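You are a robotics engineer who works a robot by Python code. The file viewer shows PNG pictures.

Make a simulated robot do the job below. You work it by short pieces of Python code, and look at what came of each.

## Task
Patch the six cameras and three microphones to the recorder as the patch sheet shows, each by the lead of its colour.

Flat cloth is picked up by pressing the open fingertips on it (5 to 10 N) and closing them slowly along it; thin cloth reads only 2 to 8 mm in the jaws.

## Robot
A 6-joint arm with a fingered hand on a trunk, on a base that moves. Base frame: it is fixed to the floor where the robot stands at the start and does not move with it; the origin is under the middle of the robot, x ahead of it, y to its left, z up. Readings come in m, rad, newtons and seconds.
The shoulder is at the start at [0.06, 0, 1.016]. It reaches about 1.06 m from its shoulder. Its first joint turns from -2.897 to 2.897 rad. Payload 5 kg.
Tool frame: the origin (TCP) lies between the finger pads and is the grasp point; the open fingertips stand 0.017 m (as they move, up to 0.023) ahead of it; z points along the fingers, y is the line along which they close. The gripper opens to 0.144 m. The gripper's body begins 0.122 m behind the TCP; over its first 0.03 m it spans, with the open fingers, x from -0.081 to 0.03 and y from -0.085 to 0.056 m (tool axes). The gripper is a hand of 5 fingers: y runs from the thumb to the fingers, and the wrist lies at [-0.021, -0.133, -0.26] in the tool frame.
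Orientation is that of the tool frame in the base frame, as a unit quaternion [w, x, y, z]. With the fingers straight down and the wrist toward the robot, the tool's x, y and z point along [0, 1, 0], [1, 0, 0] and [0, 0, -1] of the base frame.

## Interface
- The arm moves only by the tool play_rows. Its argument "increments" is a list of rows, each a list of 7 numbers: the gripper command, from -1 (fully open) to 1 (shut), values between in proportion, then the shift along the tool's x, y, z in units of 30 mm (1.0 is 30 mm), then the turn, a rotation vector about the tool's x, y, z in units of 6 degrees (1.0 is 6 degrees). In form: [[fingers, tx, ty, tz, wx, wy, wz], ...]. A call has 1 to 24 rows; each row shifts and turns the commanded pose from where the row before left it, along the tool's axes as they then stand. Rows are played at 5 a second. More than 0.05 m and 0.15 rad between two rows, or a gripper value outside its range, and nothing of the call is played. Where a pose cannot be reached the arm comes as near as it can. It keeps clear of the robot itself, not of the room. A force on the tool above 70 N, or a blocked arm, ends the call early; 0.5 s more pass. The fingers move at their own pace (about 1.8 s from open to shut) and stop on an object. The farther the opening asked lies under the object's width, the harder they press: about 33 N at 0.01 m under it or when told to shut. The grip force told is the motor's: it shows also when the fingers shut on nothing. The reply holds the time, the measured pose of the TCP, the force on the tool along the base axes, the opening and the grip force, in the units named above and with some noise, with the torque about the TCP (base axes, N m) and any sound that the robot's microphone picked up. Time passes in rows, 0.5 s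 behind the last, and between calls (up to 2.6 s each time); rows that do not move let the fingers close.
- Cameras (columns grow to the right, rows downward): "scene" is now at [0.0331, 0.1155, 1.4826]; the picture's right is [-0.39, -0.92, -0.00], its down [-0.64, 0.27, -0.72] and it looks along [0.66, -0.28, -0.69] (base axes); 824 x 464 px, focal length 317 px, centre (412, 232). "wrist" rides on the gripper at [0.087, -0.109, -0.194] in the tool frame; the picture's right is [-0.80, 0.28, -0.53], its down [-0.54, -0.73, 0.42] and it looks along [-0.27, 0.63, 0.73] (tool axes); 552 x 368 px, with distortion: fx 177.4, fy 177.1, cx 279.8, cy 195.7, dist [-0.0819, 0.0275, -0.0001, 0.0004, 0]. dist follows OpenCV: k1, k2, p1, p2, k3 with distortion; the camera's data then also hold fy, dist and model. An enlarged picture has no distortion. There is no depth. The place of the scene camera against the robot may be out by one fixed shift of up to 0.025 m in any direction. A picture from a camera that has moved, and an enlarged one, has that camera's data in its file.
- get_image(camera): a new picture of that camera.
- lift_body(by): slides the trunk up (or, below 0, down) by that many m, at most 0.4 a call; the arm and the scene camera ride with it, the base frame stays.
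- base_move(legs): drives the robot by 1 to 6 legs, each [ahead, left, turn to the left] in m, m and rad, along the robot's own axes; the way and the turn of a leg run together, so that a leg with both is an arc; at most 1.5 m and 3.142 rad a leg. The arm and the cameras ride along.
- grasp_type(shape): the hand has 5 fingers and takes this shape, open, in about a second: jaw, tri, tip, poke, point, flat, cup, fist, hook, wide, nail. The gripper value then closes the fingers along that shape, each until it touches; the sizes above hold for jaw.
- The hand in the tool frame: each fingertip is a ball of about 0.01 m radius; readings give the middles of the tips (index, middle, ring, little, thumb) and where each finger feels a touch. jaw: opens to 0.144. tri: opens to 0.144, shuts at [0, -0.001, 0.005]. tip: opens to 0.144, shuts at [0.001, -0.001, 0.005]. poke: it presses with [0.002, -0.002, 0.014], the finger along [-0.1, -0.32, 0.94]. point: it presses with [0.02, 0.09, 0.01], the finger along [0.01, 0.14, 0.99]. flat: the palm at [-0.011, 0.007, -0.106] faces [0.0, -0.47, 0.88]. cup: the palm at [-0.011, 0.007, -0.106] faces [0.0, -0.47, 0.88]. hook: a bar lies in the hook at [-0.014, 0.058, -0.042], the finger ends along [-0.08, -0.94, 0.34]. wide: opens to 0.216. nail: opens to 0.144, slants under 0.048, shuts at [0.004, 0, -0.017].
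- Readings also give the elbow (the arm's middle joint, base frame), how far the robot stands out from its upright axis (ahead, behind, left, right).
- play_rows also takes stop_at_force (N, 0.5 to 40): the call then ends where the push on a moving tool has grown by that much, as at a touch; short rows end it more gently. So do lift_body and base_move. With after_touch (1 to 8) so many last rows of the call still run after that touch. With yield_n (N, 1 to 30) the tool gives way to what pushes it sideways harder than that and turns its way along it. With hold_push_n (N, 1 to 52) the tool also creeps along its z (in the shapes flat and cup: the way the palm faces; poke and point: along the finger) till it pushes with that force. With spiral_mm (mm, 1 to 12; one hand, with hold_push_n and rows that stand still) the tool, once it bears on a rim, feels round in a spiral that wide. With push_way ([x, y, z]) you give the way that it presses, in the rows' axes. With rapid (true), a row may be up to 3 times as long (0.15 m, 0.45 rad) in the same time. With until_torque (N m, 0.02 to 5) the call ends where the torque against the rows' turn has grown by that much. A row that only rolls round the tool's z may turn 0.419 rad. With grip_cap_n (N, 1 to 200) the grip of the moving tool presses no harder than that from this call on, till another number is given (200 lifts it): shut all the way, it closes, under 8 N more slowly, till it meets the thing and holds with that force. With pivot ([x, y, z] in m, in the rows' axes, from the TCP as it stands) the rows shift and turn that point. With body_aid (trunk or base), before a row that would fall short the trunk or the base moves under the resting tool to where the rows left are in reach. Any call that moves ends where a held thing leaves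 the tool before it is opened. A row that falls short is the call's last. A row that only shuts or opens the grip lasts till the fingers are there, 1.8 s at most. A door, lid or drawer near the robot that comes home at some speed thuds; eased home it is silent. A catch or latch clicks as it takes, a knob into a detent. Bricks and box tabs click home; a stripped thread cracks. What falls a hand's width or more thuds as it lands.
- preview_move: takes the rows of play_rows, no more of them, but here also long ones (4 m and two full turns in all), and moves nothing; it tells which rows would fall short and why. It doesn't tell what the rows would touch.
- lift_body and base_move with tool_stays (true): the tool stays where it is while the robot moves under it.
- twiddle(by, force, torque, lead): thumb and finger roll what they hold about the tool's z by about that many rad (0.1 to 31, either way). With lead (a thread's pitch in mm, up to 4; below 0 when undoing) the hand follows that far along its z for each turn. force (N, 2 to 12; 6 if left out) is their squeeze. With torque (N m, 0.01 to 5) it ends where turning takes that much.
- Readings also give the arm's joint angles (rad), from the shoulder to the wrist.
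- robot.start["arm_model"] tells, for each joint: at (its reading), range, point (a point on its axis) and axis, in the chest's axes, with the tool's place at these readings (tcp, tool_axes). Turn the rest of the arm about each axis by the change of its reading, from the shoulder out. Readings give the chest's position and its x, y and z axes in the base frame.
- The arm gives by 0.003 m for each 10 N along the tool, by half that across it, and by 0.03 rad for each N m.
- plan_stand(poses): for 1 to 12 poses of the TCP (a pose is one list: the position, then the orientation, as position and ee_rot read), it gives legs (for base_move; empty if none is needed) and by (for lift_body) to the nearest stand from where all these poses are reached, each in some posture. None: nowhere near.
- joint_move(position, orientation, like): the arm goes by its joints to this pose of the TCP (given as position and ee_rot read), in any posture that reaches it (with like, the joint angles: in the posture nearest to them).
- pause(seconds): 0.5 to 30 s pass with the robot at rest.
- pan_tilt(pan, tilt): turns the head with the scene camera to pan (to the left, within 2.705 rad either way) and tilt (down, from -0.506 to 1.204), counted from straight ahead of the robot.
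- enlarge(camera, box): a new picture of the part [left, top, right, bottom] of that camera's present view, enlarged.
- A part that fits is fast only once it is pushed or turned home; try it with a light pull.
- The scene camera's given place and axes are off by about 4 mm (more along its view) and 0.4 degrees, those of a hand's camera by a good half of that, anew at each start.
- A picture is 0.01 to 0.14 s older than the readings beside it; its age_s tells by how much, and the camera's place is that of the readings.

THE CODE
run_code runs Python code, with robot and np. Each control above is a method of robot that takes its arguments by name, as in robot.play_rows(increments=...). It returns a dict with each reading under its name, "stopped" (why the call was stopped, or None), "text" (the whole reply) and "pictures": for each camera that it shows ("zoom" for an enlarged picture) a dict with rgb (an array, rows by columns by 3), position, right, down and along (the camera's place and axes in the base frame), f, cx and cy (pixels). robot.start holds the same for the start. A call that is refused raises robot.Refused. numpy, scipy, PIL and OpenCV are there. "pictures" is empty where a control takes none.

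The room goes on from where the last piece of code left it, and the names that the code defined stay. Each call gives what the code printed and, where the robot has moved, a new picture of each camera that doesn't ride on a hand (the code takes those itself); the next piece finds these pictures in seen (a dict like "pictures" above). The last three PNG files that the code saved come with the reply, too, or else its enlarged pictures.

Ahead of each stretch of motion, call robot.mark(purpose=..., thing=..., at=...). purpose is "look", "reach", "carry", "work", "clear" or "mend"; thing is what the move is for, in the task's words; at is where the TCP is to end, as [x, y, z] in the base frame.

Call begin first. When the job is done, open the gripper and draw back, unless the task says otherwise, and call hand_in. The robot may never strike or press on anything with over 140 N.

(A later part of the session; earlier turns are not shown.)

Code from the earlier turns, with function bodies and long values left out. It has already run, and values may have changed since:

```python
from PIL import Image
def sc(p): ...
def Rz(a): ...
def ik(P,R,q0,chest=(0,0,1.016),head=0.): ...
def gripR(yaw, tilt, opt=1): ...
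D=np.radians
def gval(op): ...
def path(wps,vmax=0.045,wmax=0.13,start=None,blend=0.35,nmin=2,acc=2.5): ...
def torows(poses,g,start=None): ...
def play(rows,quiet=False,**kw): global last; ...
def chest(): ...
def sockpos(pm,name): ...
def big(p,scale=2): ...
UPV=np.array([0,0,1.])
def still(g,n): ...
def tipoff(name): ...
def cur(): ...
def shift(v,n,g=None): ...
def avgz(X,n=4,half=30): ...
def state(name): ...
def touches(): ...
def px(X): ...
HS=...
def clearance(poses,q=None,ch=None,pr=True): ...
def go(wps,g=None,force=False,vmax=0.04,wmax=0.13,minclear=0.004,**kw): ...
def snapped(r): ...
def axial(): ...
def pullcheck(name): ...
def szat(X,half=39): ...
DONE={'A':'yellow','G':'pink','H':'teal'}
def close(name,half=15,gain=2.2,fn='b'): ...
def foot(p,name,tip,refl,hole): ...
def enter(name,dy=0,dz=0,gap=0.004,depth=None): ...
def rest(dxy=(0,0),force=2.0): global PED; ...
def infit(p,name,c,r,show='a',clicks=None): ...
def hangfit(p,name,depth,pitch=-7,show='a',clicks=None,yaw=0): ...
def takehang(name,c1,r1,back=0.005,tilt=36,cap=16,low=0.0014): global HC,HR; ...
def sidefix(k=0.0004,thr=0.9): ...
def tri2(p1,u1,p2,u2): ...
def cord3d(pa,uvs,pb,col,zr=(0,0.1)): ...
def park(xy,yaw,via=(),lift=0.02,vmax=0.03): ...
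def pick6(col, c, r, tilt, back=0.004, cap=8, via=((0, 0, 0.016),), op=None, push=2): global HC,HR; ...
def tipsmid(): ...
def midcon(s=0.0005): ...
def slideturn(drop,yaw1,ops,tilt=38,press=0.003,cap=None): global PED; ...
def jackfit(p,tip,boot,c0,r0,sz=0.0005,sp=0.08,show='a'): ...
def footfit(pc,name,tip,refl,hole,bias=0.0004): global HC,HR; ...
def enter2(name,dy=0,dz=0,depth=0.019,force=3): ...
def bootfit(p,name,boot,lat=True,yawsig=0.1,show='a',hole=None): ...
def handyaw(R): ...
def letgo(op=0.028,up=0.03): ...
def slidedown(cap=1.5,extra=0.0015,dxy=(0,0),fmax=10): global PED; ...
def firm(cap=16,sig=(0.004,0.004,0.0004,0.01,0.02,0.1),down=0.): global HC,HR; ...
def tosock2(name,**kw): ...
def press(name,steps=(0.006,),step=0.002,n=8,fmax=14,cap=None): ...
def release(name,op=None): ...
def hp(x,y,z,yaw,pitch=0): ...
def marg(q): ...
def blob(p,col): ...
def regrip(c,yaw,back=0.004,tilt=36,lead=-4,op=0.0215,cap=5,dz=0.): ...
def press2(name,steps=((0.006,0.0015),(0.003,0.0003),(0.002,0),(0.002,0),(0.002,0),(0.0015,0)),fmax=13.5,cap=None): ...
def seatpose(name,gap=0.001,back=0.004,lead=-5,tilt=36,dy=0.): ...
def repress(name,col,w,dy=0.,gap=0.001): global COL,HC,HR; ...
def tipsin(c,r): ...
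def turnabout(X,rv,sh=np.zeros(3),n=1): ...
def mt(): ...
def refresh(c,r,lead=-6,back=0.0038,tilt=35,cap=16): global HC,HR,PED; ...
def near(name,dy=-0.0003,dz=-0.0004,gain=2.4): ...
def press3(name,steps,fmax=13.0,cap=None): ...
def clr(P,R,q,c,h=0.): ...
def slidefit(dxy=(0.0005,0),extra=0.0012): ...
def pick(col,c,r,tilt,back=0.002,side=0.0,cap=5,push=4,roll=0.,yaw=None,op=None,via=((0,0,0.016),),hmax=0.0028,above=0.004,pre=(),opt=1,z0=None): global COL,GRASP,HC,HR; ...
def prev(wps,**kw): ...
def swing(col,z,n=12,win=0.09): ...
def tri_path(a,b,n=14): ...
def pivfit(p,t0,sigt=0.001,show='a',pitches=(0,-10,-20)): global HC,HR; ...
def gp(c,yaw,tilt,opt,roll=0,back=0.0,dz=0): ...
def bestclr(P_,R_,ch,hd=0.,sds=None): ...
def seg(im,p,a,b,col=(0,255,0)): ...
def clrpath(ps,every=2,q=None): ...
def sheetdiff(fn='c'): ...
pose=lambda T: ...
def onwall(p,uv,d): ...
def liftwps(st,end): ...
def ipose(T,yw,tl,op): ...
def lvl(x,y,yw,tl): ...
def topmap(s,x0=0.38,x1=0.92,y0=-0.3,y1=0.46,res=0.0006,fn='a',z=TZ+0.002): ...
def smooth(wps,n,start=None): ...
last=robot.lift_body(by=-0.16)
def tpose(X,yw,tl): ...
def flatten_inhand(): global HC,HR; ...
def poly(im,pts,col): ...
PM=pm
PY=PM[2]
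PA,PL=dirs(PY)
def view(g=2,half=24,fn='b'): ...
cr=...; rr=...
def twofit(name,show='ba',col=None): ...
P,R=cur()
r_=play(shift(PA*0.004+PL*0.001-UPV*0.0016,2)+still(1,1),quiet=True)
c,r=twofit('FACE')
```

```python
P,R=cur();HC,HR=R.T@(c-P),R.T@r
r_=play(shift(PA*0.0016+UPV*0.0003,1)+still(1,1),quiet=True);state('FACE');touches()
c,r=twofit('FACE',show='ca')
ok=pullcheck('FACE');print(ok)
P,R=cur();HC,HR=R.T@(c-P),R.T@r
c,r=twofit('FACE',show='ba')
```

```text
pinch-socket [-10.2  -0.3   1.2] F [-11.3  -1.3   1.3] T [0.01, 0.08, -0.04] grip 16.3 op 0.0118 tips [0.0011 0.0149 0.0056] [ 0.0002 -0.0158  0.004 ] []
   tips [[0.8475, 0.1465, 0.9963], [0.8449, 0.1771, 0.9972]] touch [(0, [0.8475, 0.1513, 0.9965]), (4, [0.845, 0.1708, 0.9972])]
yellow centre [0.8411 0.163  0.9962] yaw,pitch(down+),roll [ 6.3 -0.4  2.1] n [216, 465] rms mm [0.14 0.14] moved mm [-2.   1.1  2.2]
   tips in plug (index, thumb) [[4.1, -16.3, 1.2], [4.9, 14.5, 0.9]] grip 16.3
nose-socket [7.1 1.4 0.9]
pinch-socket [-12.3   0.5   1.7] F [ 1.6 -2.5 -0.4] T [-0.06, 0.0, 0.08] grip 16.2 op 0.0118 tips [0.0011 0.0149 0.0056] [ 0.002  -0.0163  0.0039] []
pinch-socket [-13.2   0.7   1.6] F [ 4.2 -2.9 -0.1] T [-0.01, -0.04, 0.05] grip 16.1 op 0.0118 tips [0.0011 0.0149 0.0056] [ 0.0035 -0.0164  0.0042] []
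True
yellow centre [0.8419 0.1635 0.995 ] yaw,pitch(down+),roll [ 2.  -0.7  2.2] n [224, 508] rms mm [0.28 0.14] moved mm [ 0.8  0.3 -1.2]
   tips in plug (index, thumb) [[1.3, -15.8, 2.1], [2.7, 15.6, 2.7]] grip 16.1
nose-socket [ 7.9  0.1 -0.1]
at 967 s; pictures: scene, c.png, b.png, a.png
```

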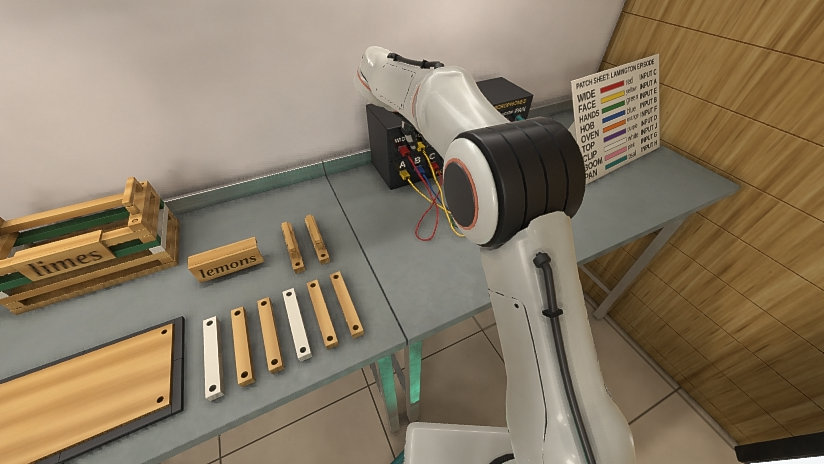

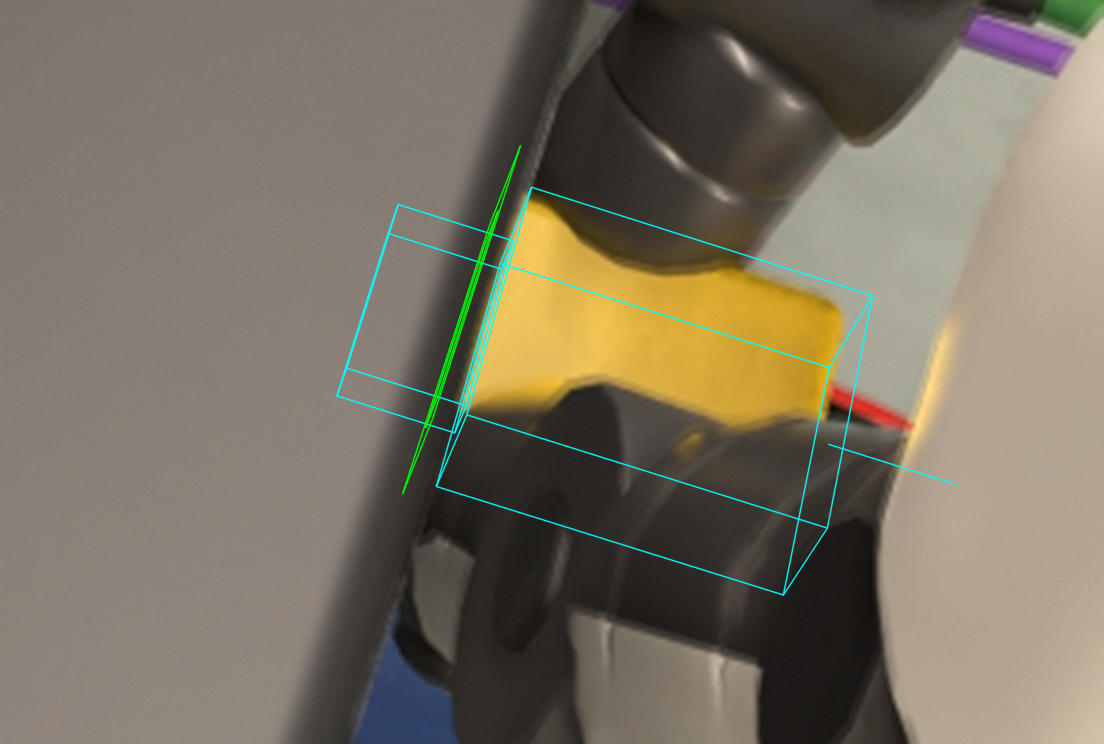

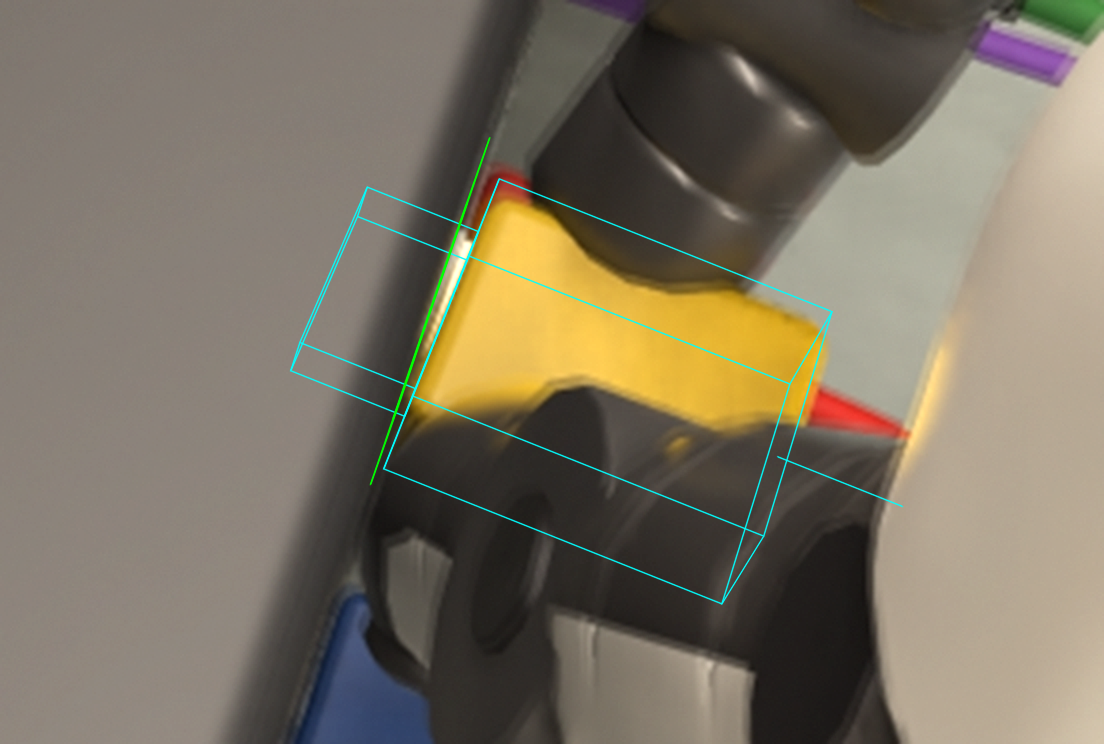

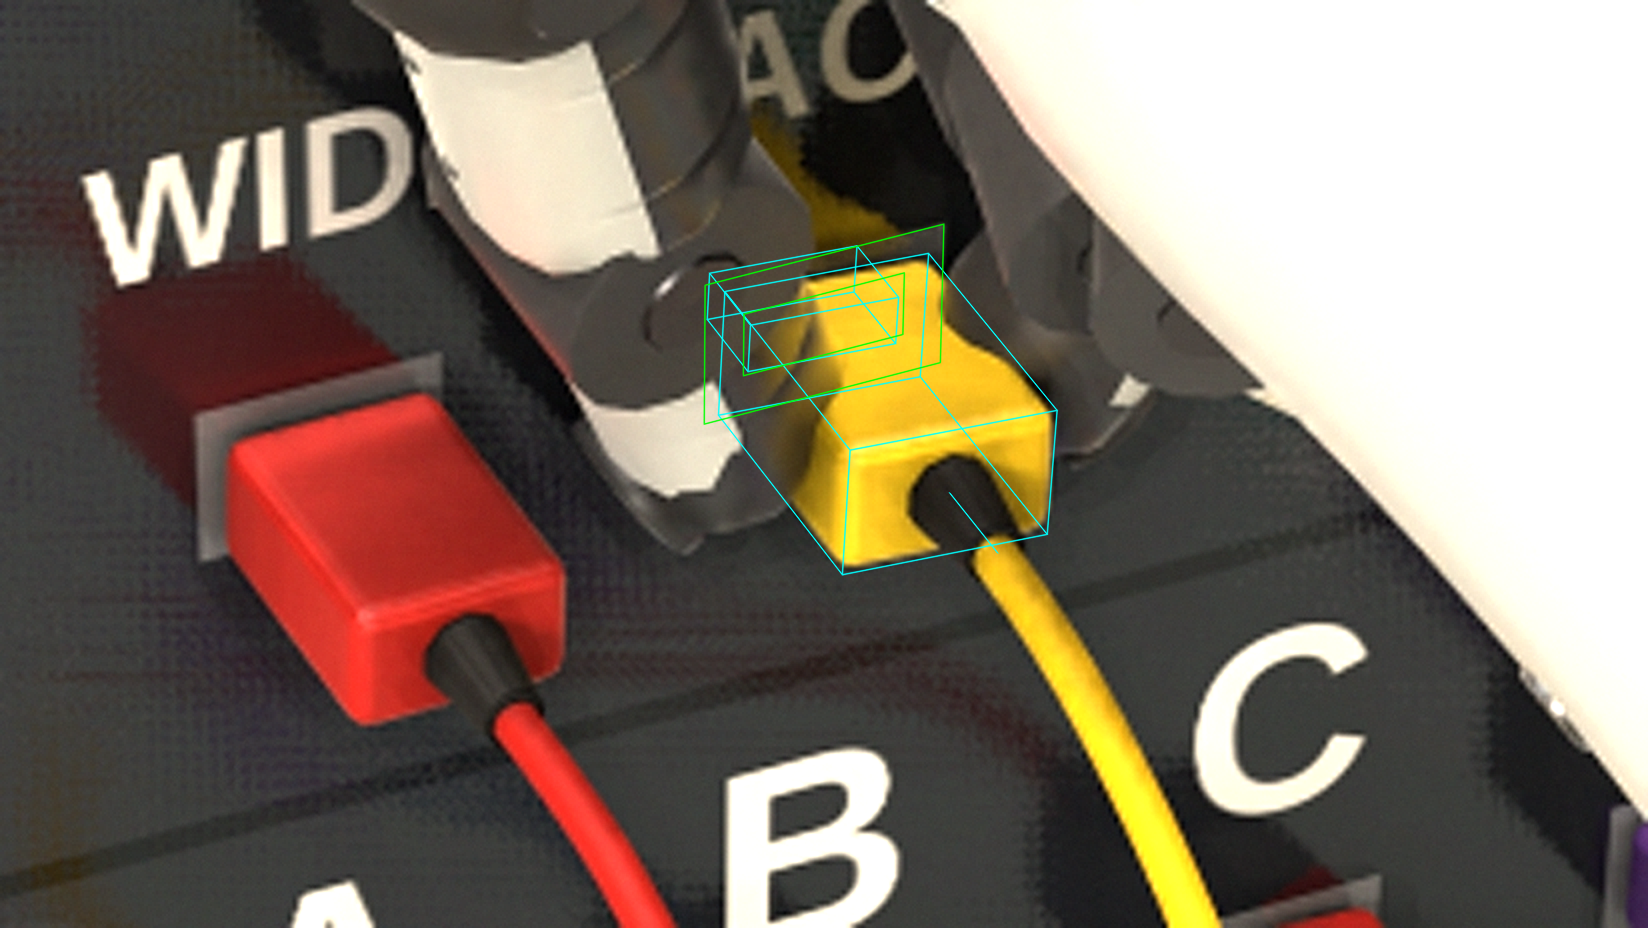

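```python
r_=play(shift(PA*0.006-PL*0.0010,2)+still(1,1),quiet=True);state('FACE')
p=view(half=18,fn='c')
d=max(0,-axial())/1900
r_=play(shift(-PA*d*0.8-PL*0.0006,1),quiet=True);state('FACE')
p=view(half=18,fn='b')
s=szat(sockpos(PM,'FACE')-0.02*PA+0.01*PL,14);Image.fromarray(np.clip(big(s).astype(float)*2,0,255).astype(np.uint8)).save('a.png')
```

```text
pinch-socket [-11.4  -0.8   1.4] F [-6.7 -0.1  2.2] T [0.02, 0.0, 0.03] grip 15.8 op 0.0115 tips [0.0011 0.0149 0.0056] [ 0.0009 -0.0164  0.0034] []
pinch-socket [-11.7  -0.2   0.9] F [-3.   0.7  0.7] T [-0.01, -0.02, 0.02] grip 15.9 op 0.0112 tips [0.0011 0.0149 0.0056] [ 0.0009 -0.0164  0.0034] []
at 969 s; pictures: scene, c.png, b.png, a.png
```

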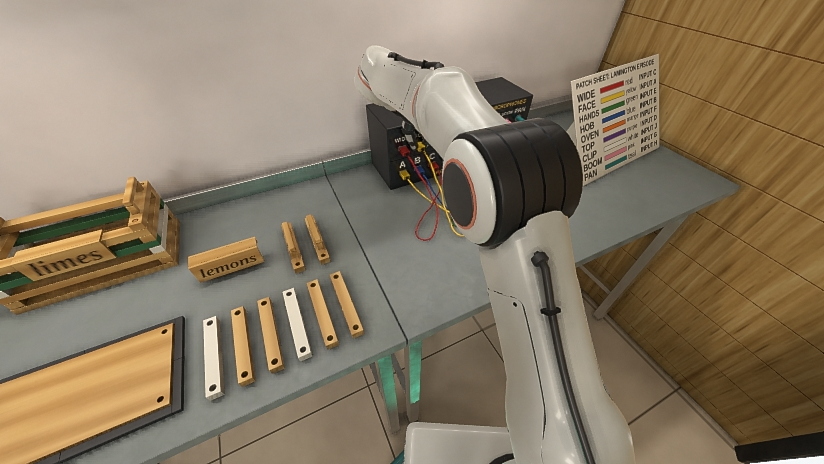

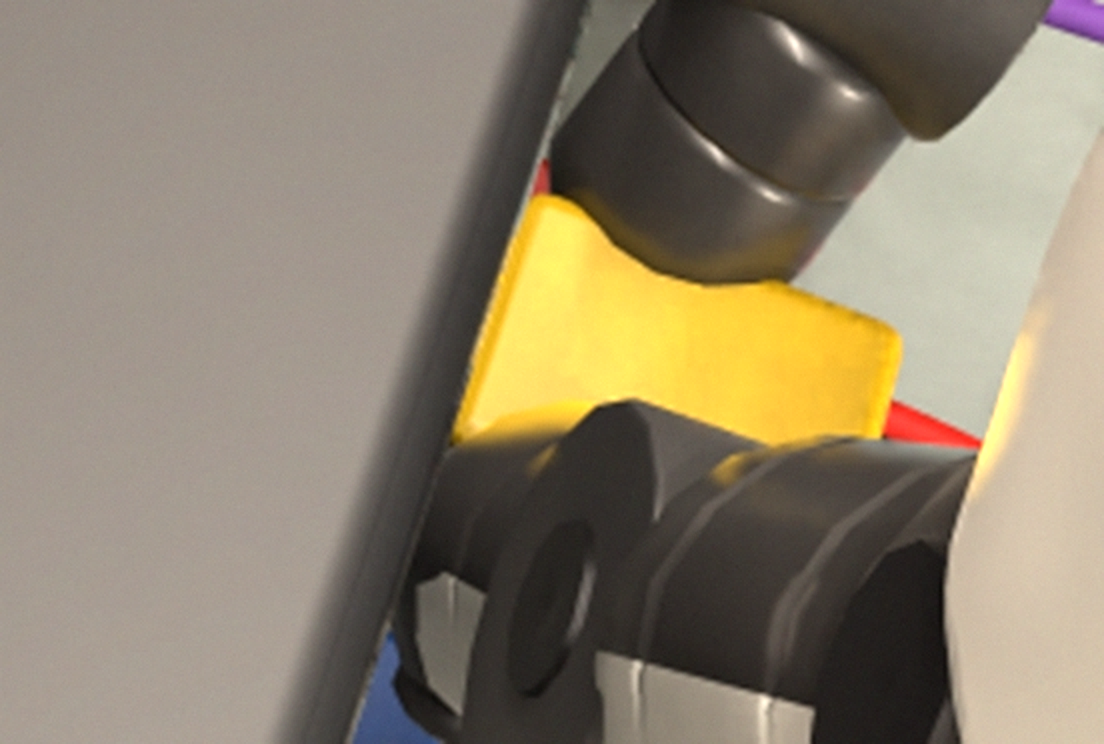

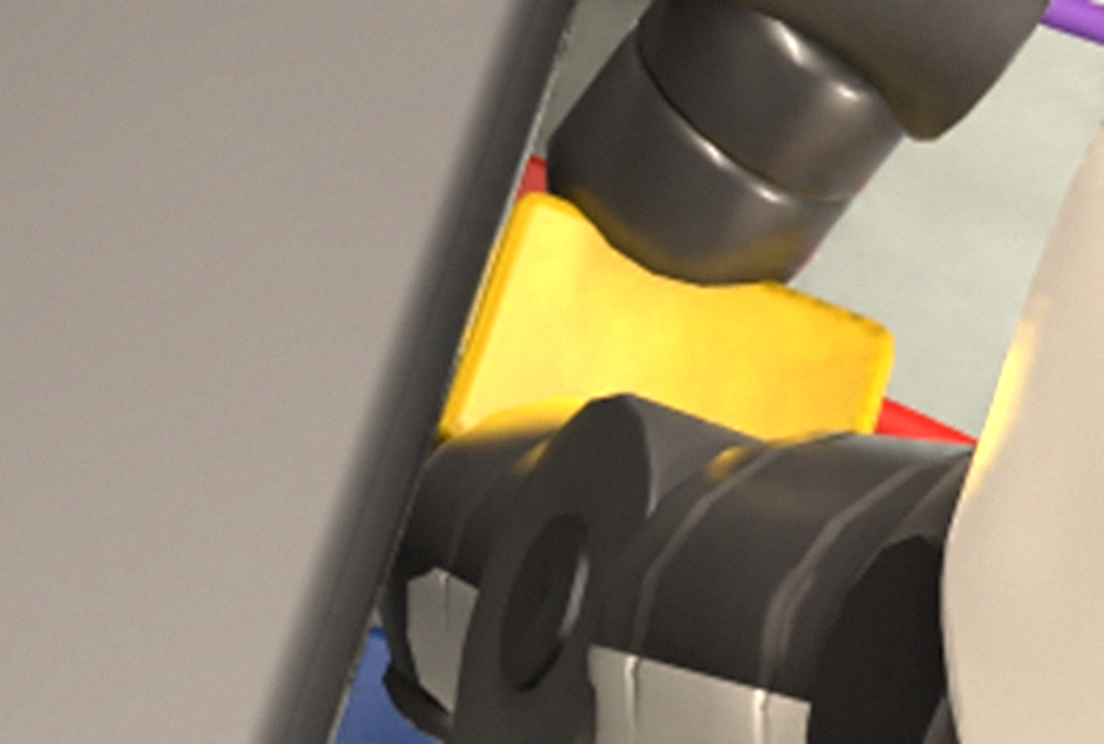

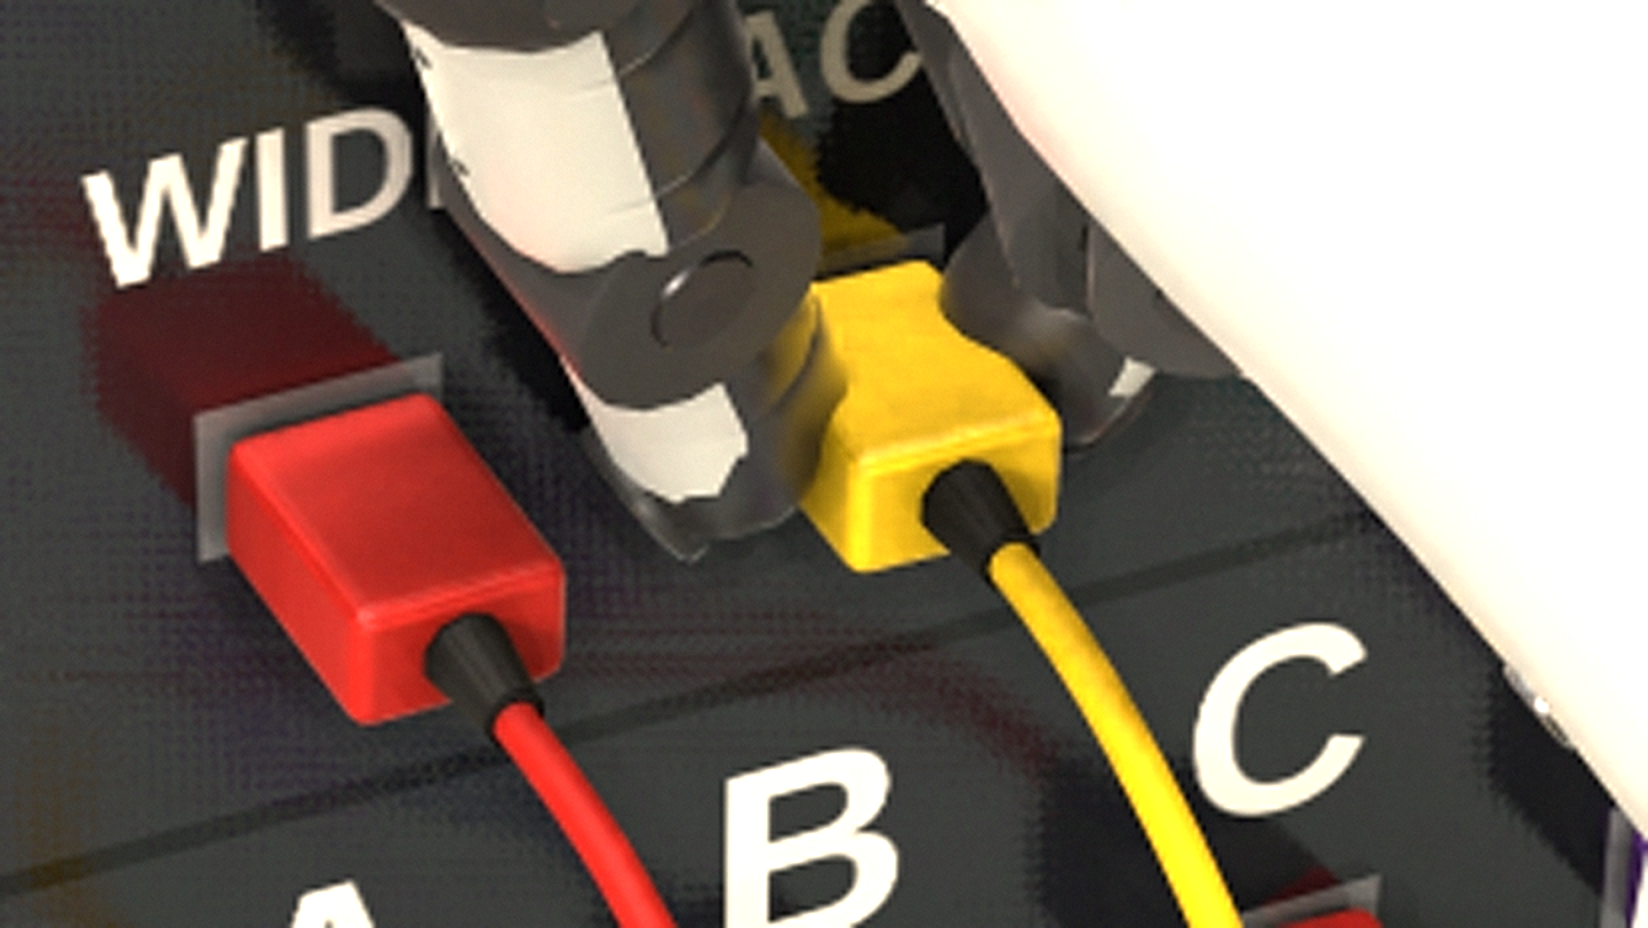

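```python
tg=seatpose('WIDE',0.001,back=0.0045,lead=-2);tg=(tg[0]-UPV*0.0015,tg[1])
P,R=cur();w0=(P-R[:,2]*0.030-PA*0.004+UPV*0.002,R)
wps=[w0,(tg[0]-tg[1][:,2]*0.036+UPV*0.004,tg[1]),(tg[0]-tg[1][:,2]*0.014,tg[1]),tg]
ps=path(wps,vmax=0.018);best,we,q=clearance(ps);print(len(ps))
if we<0.002 and min(v[0] for v in best.values())>-0.001:
    robot.mark(purpose='clear',thing='yellow plug in FACE',at=list(map(float,w0[0])))
    play(shift(-PA*0.001,1,g=gval(0.026)),quiet=True);DONE['FACE']='yellow';print(last['opening'],last['ft_force'])
    robot.mark(purpose='mend',thing='red plug in WIDE, levelled and pressed home',at=list(map(float,tg[0])))
    COL='red'
    r_=go(wps,g=gval(0.026),vmax=0.018,quiet=True,minclear=-0.001);state('WIDE');touches()
    P,R=cur();HC=R.T@(cr-P);HR=R.T@rr
    c,r=twofit('WIDE')
```

```text
ikerr 0.0000 maxdj 0.18 q [-0.48  0.43  0.    1.55 -1.23  0.96  2.12] j2min 0.36 {'panel': (0.004, 'ttip', 0)}
9
0.0251 [-0.7, -0.2, -0.7]
ikerr 0.0000 maxdj 0.18 q [-0.48  0.43  0.    1.55 -1.23  0.96  2.12] j2min 0.36 {'panel': (0.006, 'ttip', 0)}
pinch-socket [-18.   -0.1  -2.4] F [ 0.6 -0.1  1.9] T [-0.05, 0.0, -0.03] grip 0.1 op 0.0248 tips [0.001  0.0221 0.0062] [ 0.0001 -0.0241  0.0038] []
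   tips [[0.8363, 0.1865, 0.9922], [0.8322, 0.2326, 0.9936]] touch [(0, [0.8292, 0.1693, 0.9991])]
red centre [0.8399 0.2082 0.9924] yaw,pitch(down+),roll [ 4.2 -2.5 -2.8] n [1106, 78] rms mm [0.25 0.18] moved mm [ 1.8 -2.1 -1.2]
   tips in plug (index, thumb) [[-4.6, -21.2, -0.4], [-5.3, 24.9, 3.2]] grip 0.1
nose-socket [ 9.7 -2.2 -2.1]
at 973 s; pictures: scene, b.png, a.png
```

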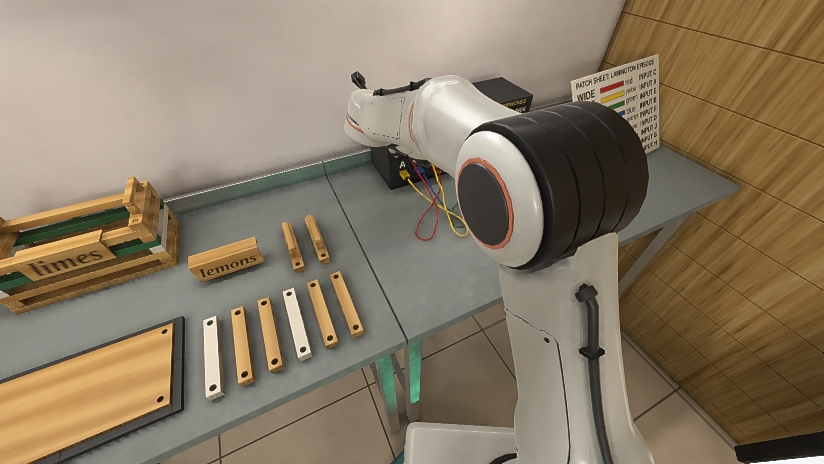

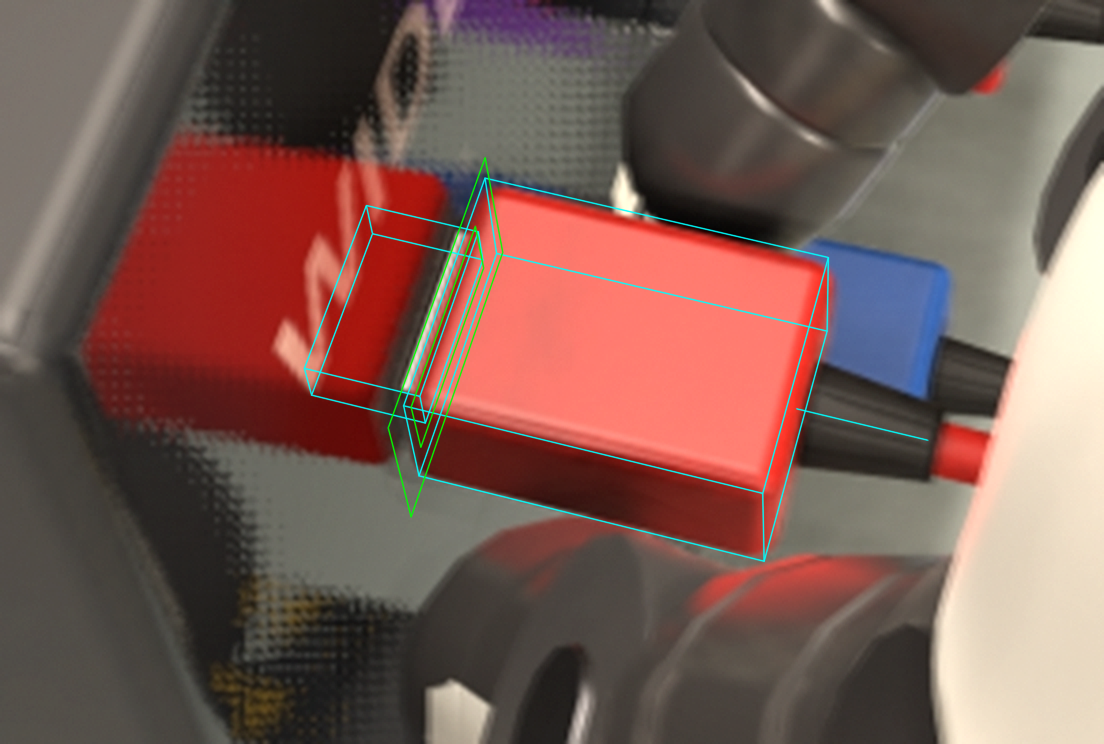

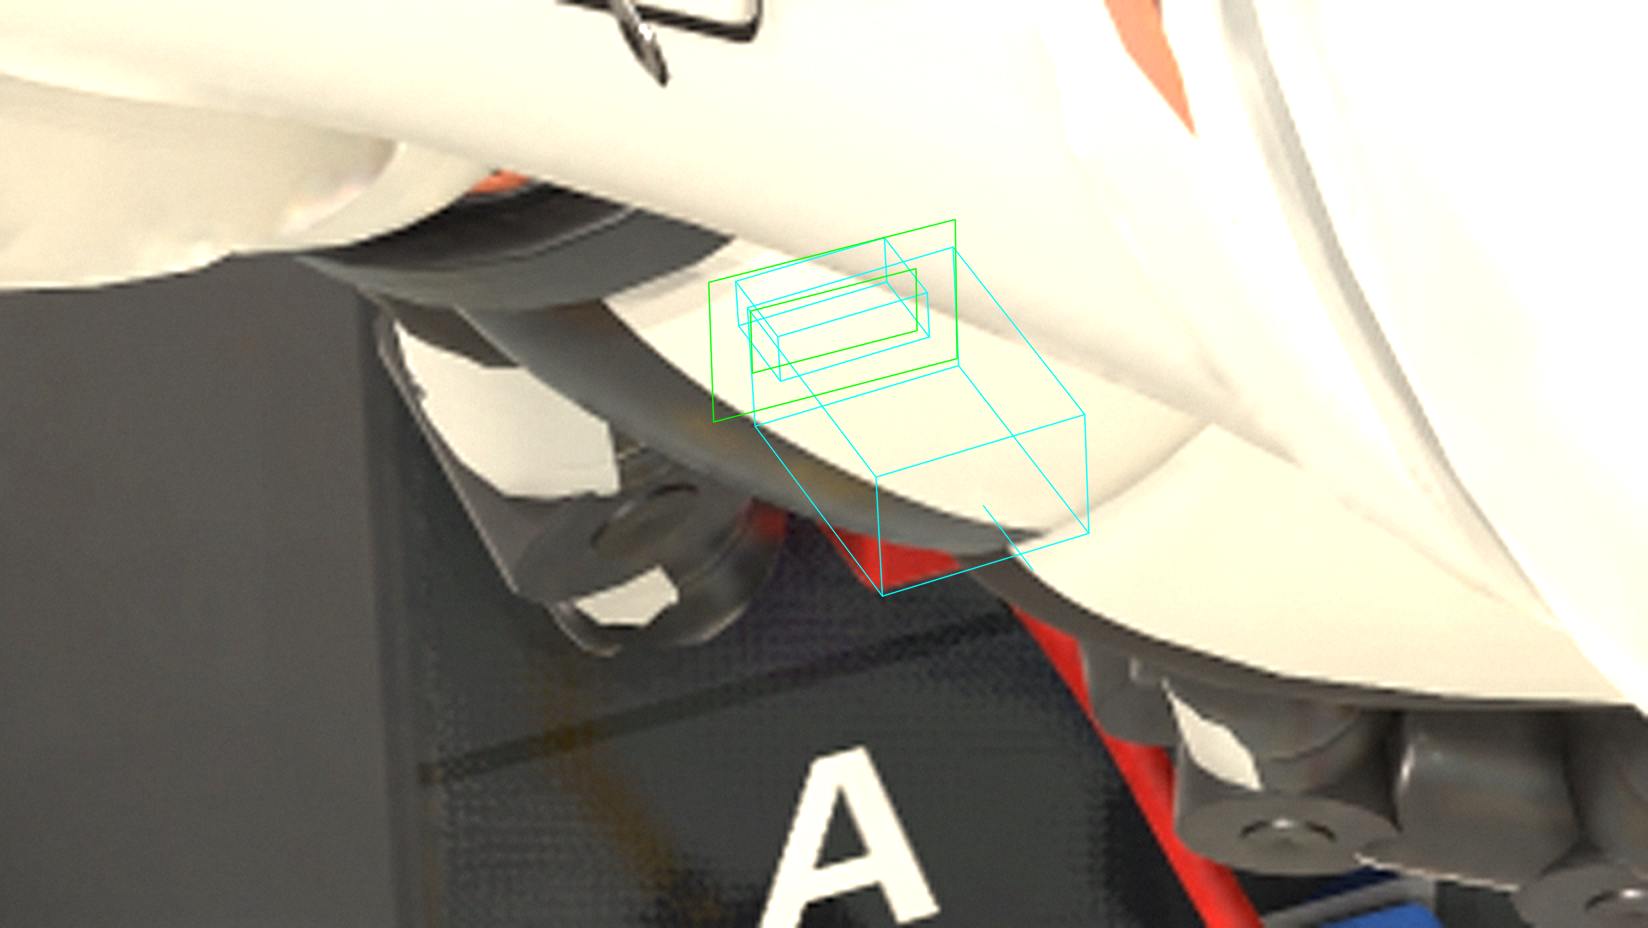

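```python
play(still(1,2),grip_cap_n=16,quiet=True);state('WIDE');touches()
r_=play(shift(UPV*0.0026+PA*0.001,1)+shift(PA*0.0045+UPV*0.0005+PL*0.0006,2)+still(1,1),quiet=True);state('WIDE');touches()
P,R=cur();HC=R.T@(sockpos(PM,'WIDE')-PA*0.014-P);HR=R.T@Rz(PY)
p=view(half=20,g=1.8)
```

```text
pinch-socket [-16.5  -1.   -2.8] F [ 0.7 -0.2 -0.1] T [-0.01, 0.04, -0.04] grip 15.8 op 0.0164 tips [0.0008 0.0159 0.0049] [-0.0003 -0.0187  0.0042] []
   tips [[0.8367, 0.1919, 0.9927], [0.8339, 0.2264, 0.9926]] touch [(0, [0.8366, 0.1989, 0.9928]), (4, [0.8345, 0.219, 0.9926])]
pinch-socket [-15.4  -1.7  -0.5] F [-9.   0.5 -1.5] T [0.06, 0.1, 0.0] grip 15.5 op 0.0154 tips [0.0007 0.0181 0.0049] [-0.0018 -0.0181  0.004 ] []
   tips [[0.8379, 0.1891, 0.9949], [0.8338, 0.2251, 0.9943]] touch [(0, [0.8372, 0.1972, 0.9954]), (4, [0.8351, 0.2172, 0.9941])]
at 975 s; pictures: scene, b.png
```

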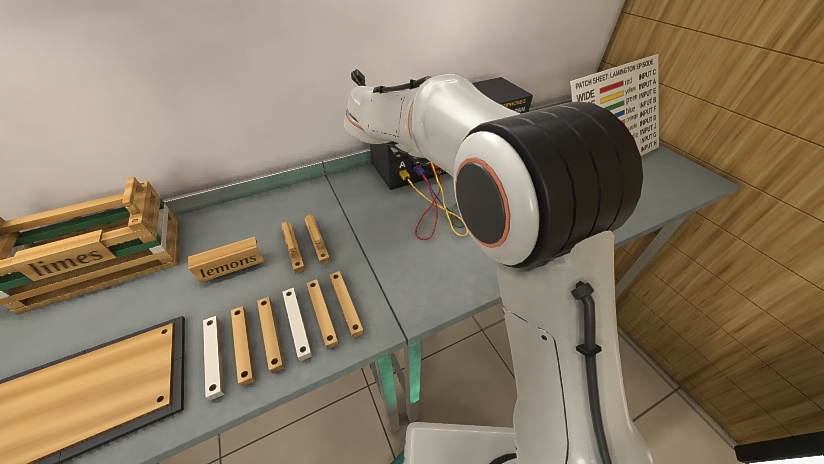

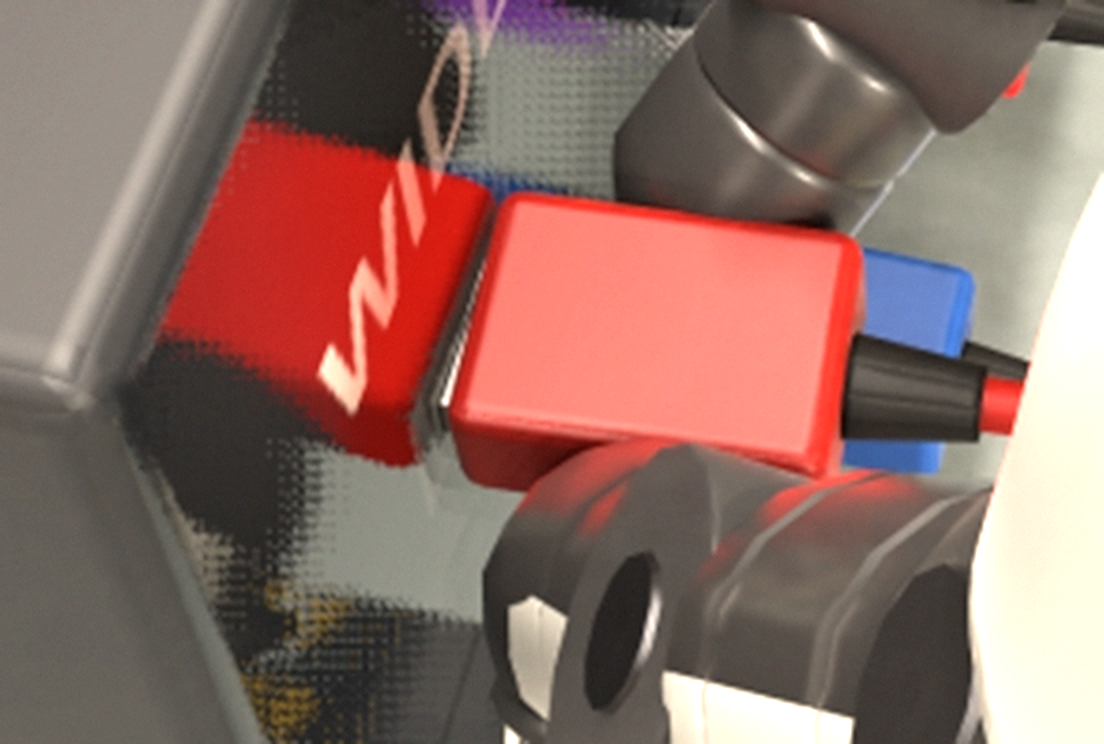

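```python
r_=play(shift(PA*0.0012+PL*0.0020,1)+still(1,1),quiet=True);state('WIDE');touches()
p=view(half=20,g=1.8)
```

```text
pinch-socket [-15.3  -1.4  -0.2] F [-11.7  -2.9  -2.1] T [0.0, 0.13, -0.1] grip 15.8 op 0.0158 tips [0.0003 0.017  0.0062] [-0.0016 -0.0187  0.0026] []
   tips [[0.8383, 0.1905, 0.9939], [0.8332, 0.226, 0.9958]] touch [(0, [0.8365, 0.1972, 0.9947]), (4, [0.8344, 0.2167, 0.9944])]
  (camera and reading differ by mm [-1.8  2.5  1.5] )
at 976 s; pictures: scene, b.png
```

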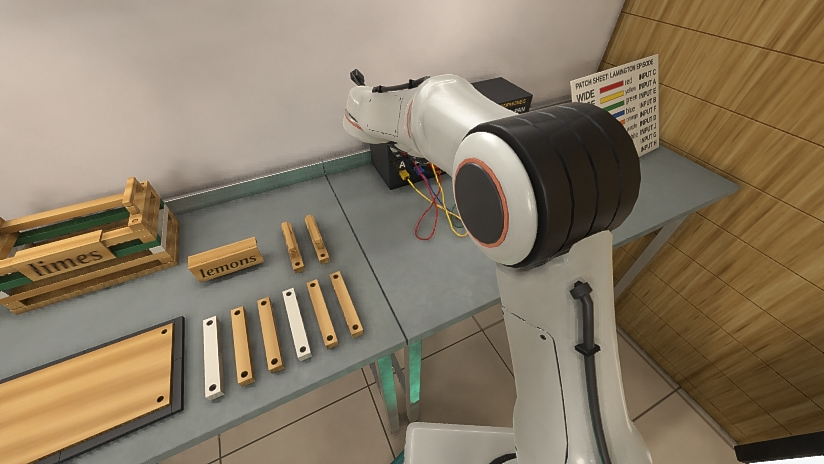

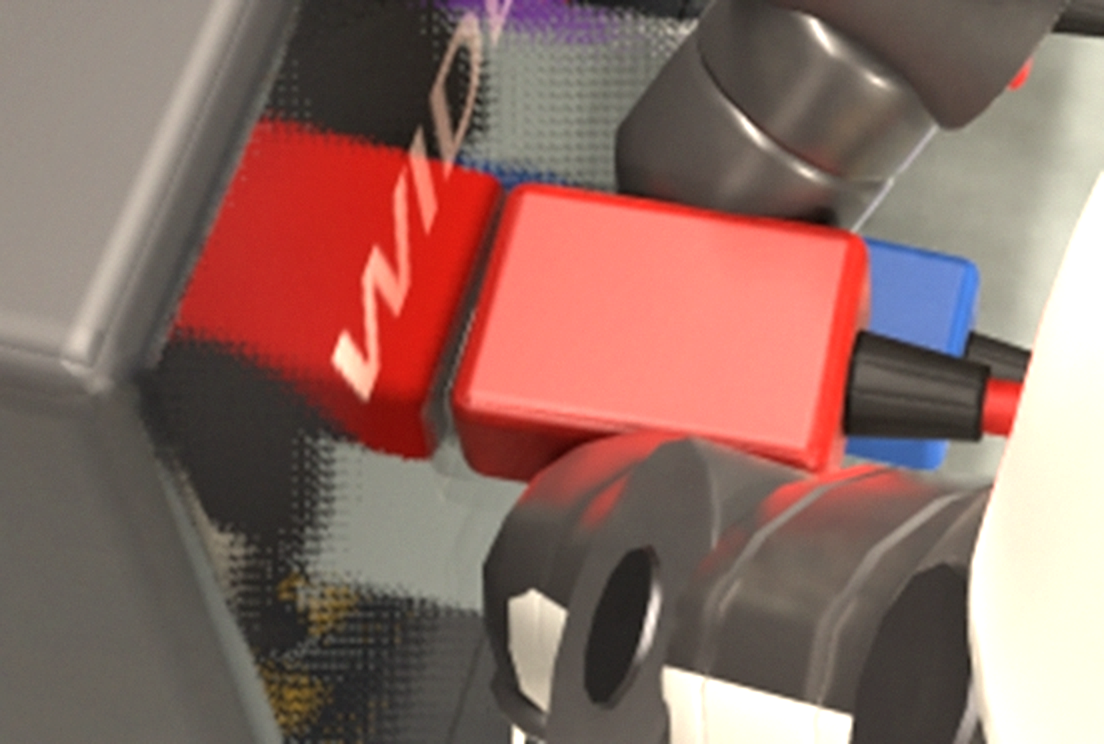

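```python
d=max(0,-axial())/1900+0.0018
play(shift(-PA*d-PL*0.0009-UPV*0.0008,3),quiet=True);state('WIDE')
if axial()<1.8: play(shift(-PA*0.001,1),quiet=True);state('WIDE')
p=view(half=20,g=1.8)
```

```text
pinch-socket [-19.1   0.5  -1.6] F [ 2.4 -2.4 -3.4] T [-0.05, 0.01, 0.01] grip 16.1 op 0.0158 tips [0.0003 0.017  0.0062] [ 0.0015 -0.0176  0.0039] []
at 977 s; pictures: scene, b.png
```

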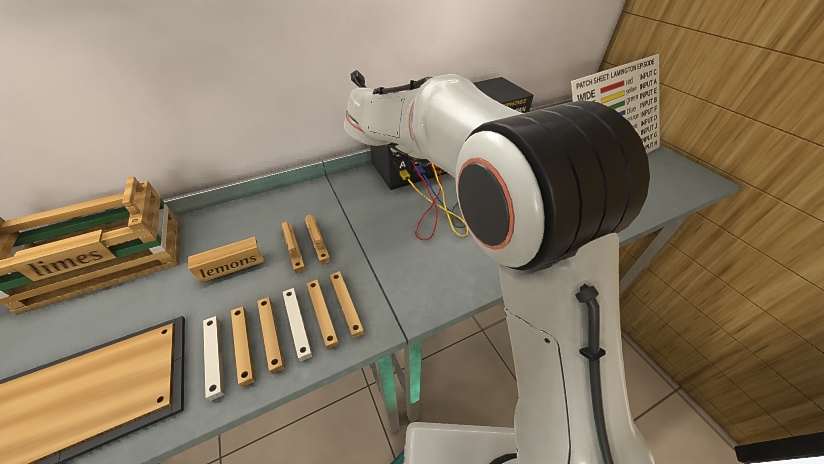

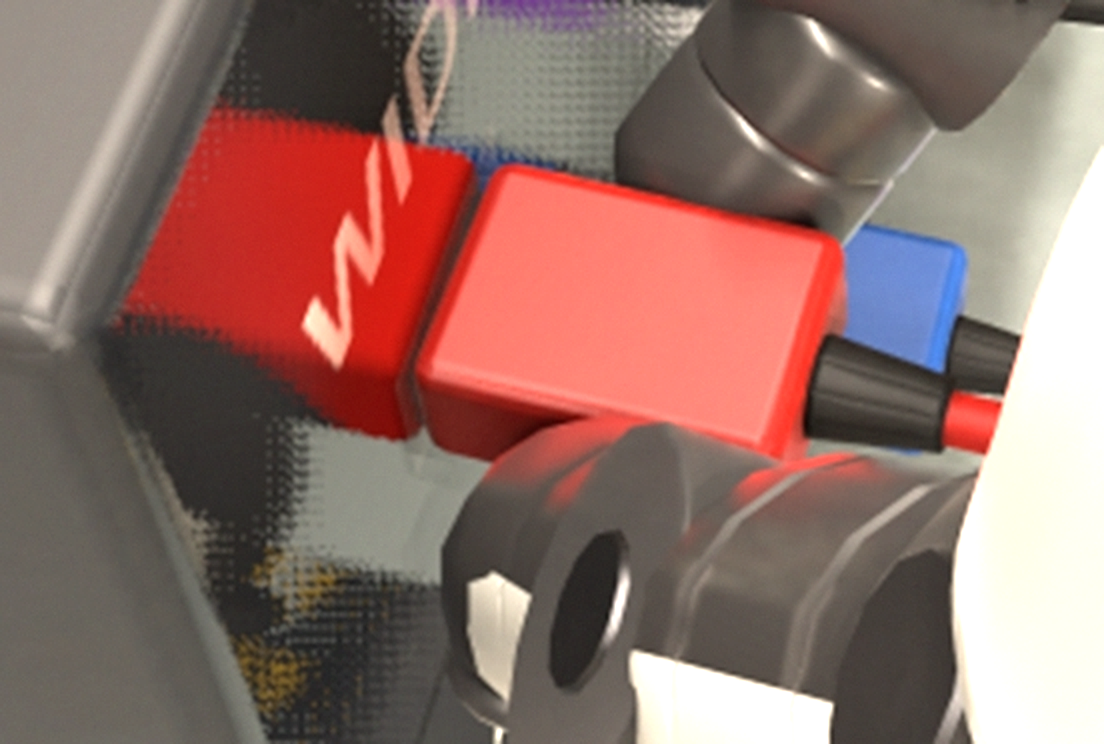

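```python
sfull=sc(robot.get_image(camera='scene')['pictures']['scene']);cam=sfull['position'];print(cam)
allnames='WIDE FACE HANDS HOB OVEN TOP CLIP BOOM PAN A B C D E F G H J'.split()
TG=np.array([sockpos(PM,n)-0.015*PA for n in allnames])
ch=chest();q0=np.array(last['joint angles'])
def occl(P,R):
    q,e,pts=ik(P,R,q0,*ch)
    if e>0.002: return None
    X=[];rad=[]
    for a,b,r_ in((pts[1],pts[3],0.085),(pts[3],pts[5],0.075),(pts[5],P-R[:,2]*0.15,0.06)):
        for u in np.linspace(0,1,8): X.append(a*(1-u)+b*u);rad.append(r_)
    X.append(pts[3]);rad.append(0.10)
    X=np.r_[np.array(X),HS[:,:3]@R.T+P];rad=np.r_[rad,HS[:,3]]
    mg=[]
    for t in TG:
        d=t-cam;L=np.linalg.norm(d);d=d/L;s_=np.clip((X-cam)@d,0,L);mg.append((np.linalg.norm(X-cam-s_[:,None]*d,axis=1)-rad).min())
    return np.array(mg),q,pts[3]
out=[]
for x in (0.5,0.6,0.7):
  for y in (0.2,0.3,0.4,0.5,0.6):
    for z in (1.02,1.12):
      for yw in (-20,10,40):
        o=occl(np.array([x,y,z]),gripR(D(yw),D(36)))
        if o is not None: out.append((int((o[0]>0).sum()),round(float(o[0].min()),3),x,y,z,yw,o[1].round(2).tolist()))
out.sort(key=lambda t:(-t[0],-t[1]))
for o in out[:14]: print(o)
print(len(out), occl(*cur())[0].round(2))
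```

```text
[0.1298 0.4586 1.4641]
(18, 0.073, 0.7, 0.6, 1.12, -20, [-1.18, 0.95, 0.0, 0.4, -2.17, 2.84, 1.3])
(18, 0.046, 0.7, 0.6, 1.02, -20, [-1.18, 0.85, 0.0, 0.83, -1.65, 2.32, 1.98])
(18, 0.043, 0.5, 0.5, 1.02, 40, [-1.18, -0.41, 0.0, 2.42, -1.27, 0.98, 2.18])
(18, 0.032, 0.5, 0.6, 1.02, 40, [-1.38, -0.17, 0.0, 2.22, -1.33, 1.14, 2.3])
(18, 0.03, 0.5, 0.4, 1.02, 10, [-1.14, -0.33, 0.0, 2.36, -1.36, 1.42, 2.34])
(18, 0.02, 0.5, 0.5, 1.02, 10, [-1.34, -0.11, 0.0, 2.16, -1.37, 1.58, 2.41])
(18, 0.013, 0.5, 0.3, 1.02, 10, [-0.84, -0.51, 0.0, 2.49, -1.3, 1.18, 2.21])
(18, 0.01, 0.5, 0.4, 1.02, 40, [-0.85, -0.61, 0.0, 2.55, -1.07, 0.74, 1.91])
(18, 0.001, 0.5, 0.2, 1.02, 40, [0.05, -0.59, 0.0, 2.54, 0.42, 0.46, 0.09])
(18, 0.001, 0.6, 0.6, 1.02, -20, [-1.29, 0.59, 0.0, 1.25, -1.53, 2.25, 2.22])
(17, -0.001, 0.5, 0.6, 1.02, 10, [-1.47, 0.12, 0.0, 1.91, -1.38, 1.72, 2.41])
(17, -0.004, 0.6, 0.6, 1.12, -20, [-1.29, 0.57, 0.0, 1.04, -1.81, 2.57, 1.82])
(16, -0.004, 0.6, 0.5, 1.02, 40, [-0.99, -0.16, 0.0, 2.21, -1.23, 0.79, 2.16])
(16, -0.005, 0.5, 0.4, 1.02, -20, [-1.17, -0.0, 0.0, 2.05, -1.37, 1.9, 2.48])
89 [-0.05 -0.06 -0.07 -0.06 -0.06 -0.04 -0.04 -0.05 -0.05 -0.03 -0.04 -0.05 -0.06 -0.07 -0.06 -0.06 -0.06 -0.06]
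at 977 s; pictures: none, as the robot has not moved
```

```python
P,R=cur();w0=(P-R[:,2]*0.04+UPV*0.004+PL*0.002,R)
end=(np.array([0.5,0.34,1.02]),gripR(D(10),D(36)))
wps=[w0,(np.array([0.70,0.26,1.05]),gripR(D(6),D(36))),end]
ps=path(wps,vmax=0.035);best,we,q=clearance(ps);print(len(ps),occl(*end)[0].round(2))
rows=torows(ps,gval(0.022))
for i,r_ in enumerate(rows):
    if i>=4: r_[0]=float(np.interp(i,[3,len(rows)-2],[gval(0.022),-1]))
pv=robot.preview_move(increments=rows);print(pv['text'][:400])
if we<0.002 and min(v[0] for v in best.values())>0.0 and 'short' not in pv['text'].split('\n')[0].replace('no row','').replace('none',''):
    print('ok')
```

```text
ikerr 0.0000 maxdj 0.10 q [-0.98 -0.44  0.    2.45 -1.33  1.29  2.27] j2min -0.44 {'panel': (0.016, 'ttip', 0)}
13 [0.04 0.05 0.05 0.05 0.05 0.06 0.06 0.06 0.06 0.02 0.02 0.03 0.04 0.04 0.04 0.04 0.05 0.05]
every row is in reach
fingertips at the last pose, as now bent (base frame): [[0.507, 0.324, 1.017], [0.441, 0.333, 1.081], [0.417, 0.332, 1.075], [0.399, 0.33, 1.071], [0.499, 0.358, 1.018]]
ok
at 977 s; pictures: scene
```

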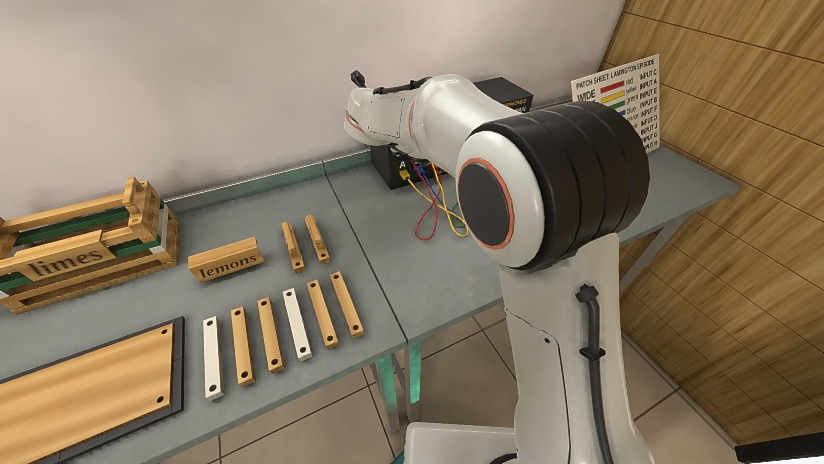

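```python
robot.mark(purpose='clear',thing='red plug in WIDE',at=list(map(float,w0[0])))
play(still(gval(0.022),1),quiet=True);touches();DONE['WIDE']='red'
P,R=cur();w0=(P-R[:,2]*0.045+UPV*0.006+PL*0.002,R)
go([w0],g=gval(0.022),vmax=0.02,minclear=0.0,quiet=True);print(last['ft_force'])
for i in range(2): robot.get_image(camera='wrist')
p=avgz(sockpos(PM,'FACE')-0.015*PA+0.012*PL,3,42);im=np.clip(big(p).astype(float)*1.7,0,255).astype(np.uint8);Image.fromarray(im).save('b.png')
s=szat(sockpos(PM,'FACE')-0.02*PA+0.01*PL,14);Image.fromarray(np.clip(big(s).astype(float)*2,0,255).astype(np.uint8)).save('a.png')
```

```text
tips [[0.8354, 0.1879, 0.9932], [0.8312, 0.2306, 0.9944]] touch []
ikerr 0.0000 maxdj 0.03 q [-0.49  0.33  0.    1.59 -1.2   1.01  2.04] j2min 0.33 {'panel': (0.013, 'ttip', 0)}
[0.2, 0.2, 0.1]
at 980 s; pictures: scene, b.png, a.png
```

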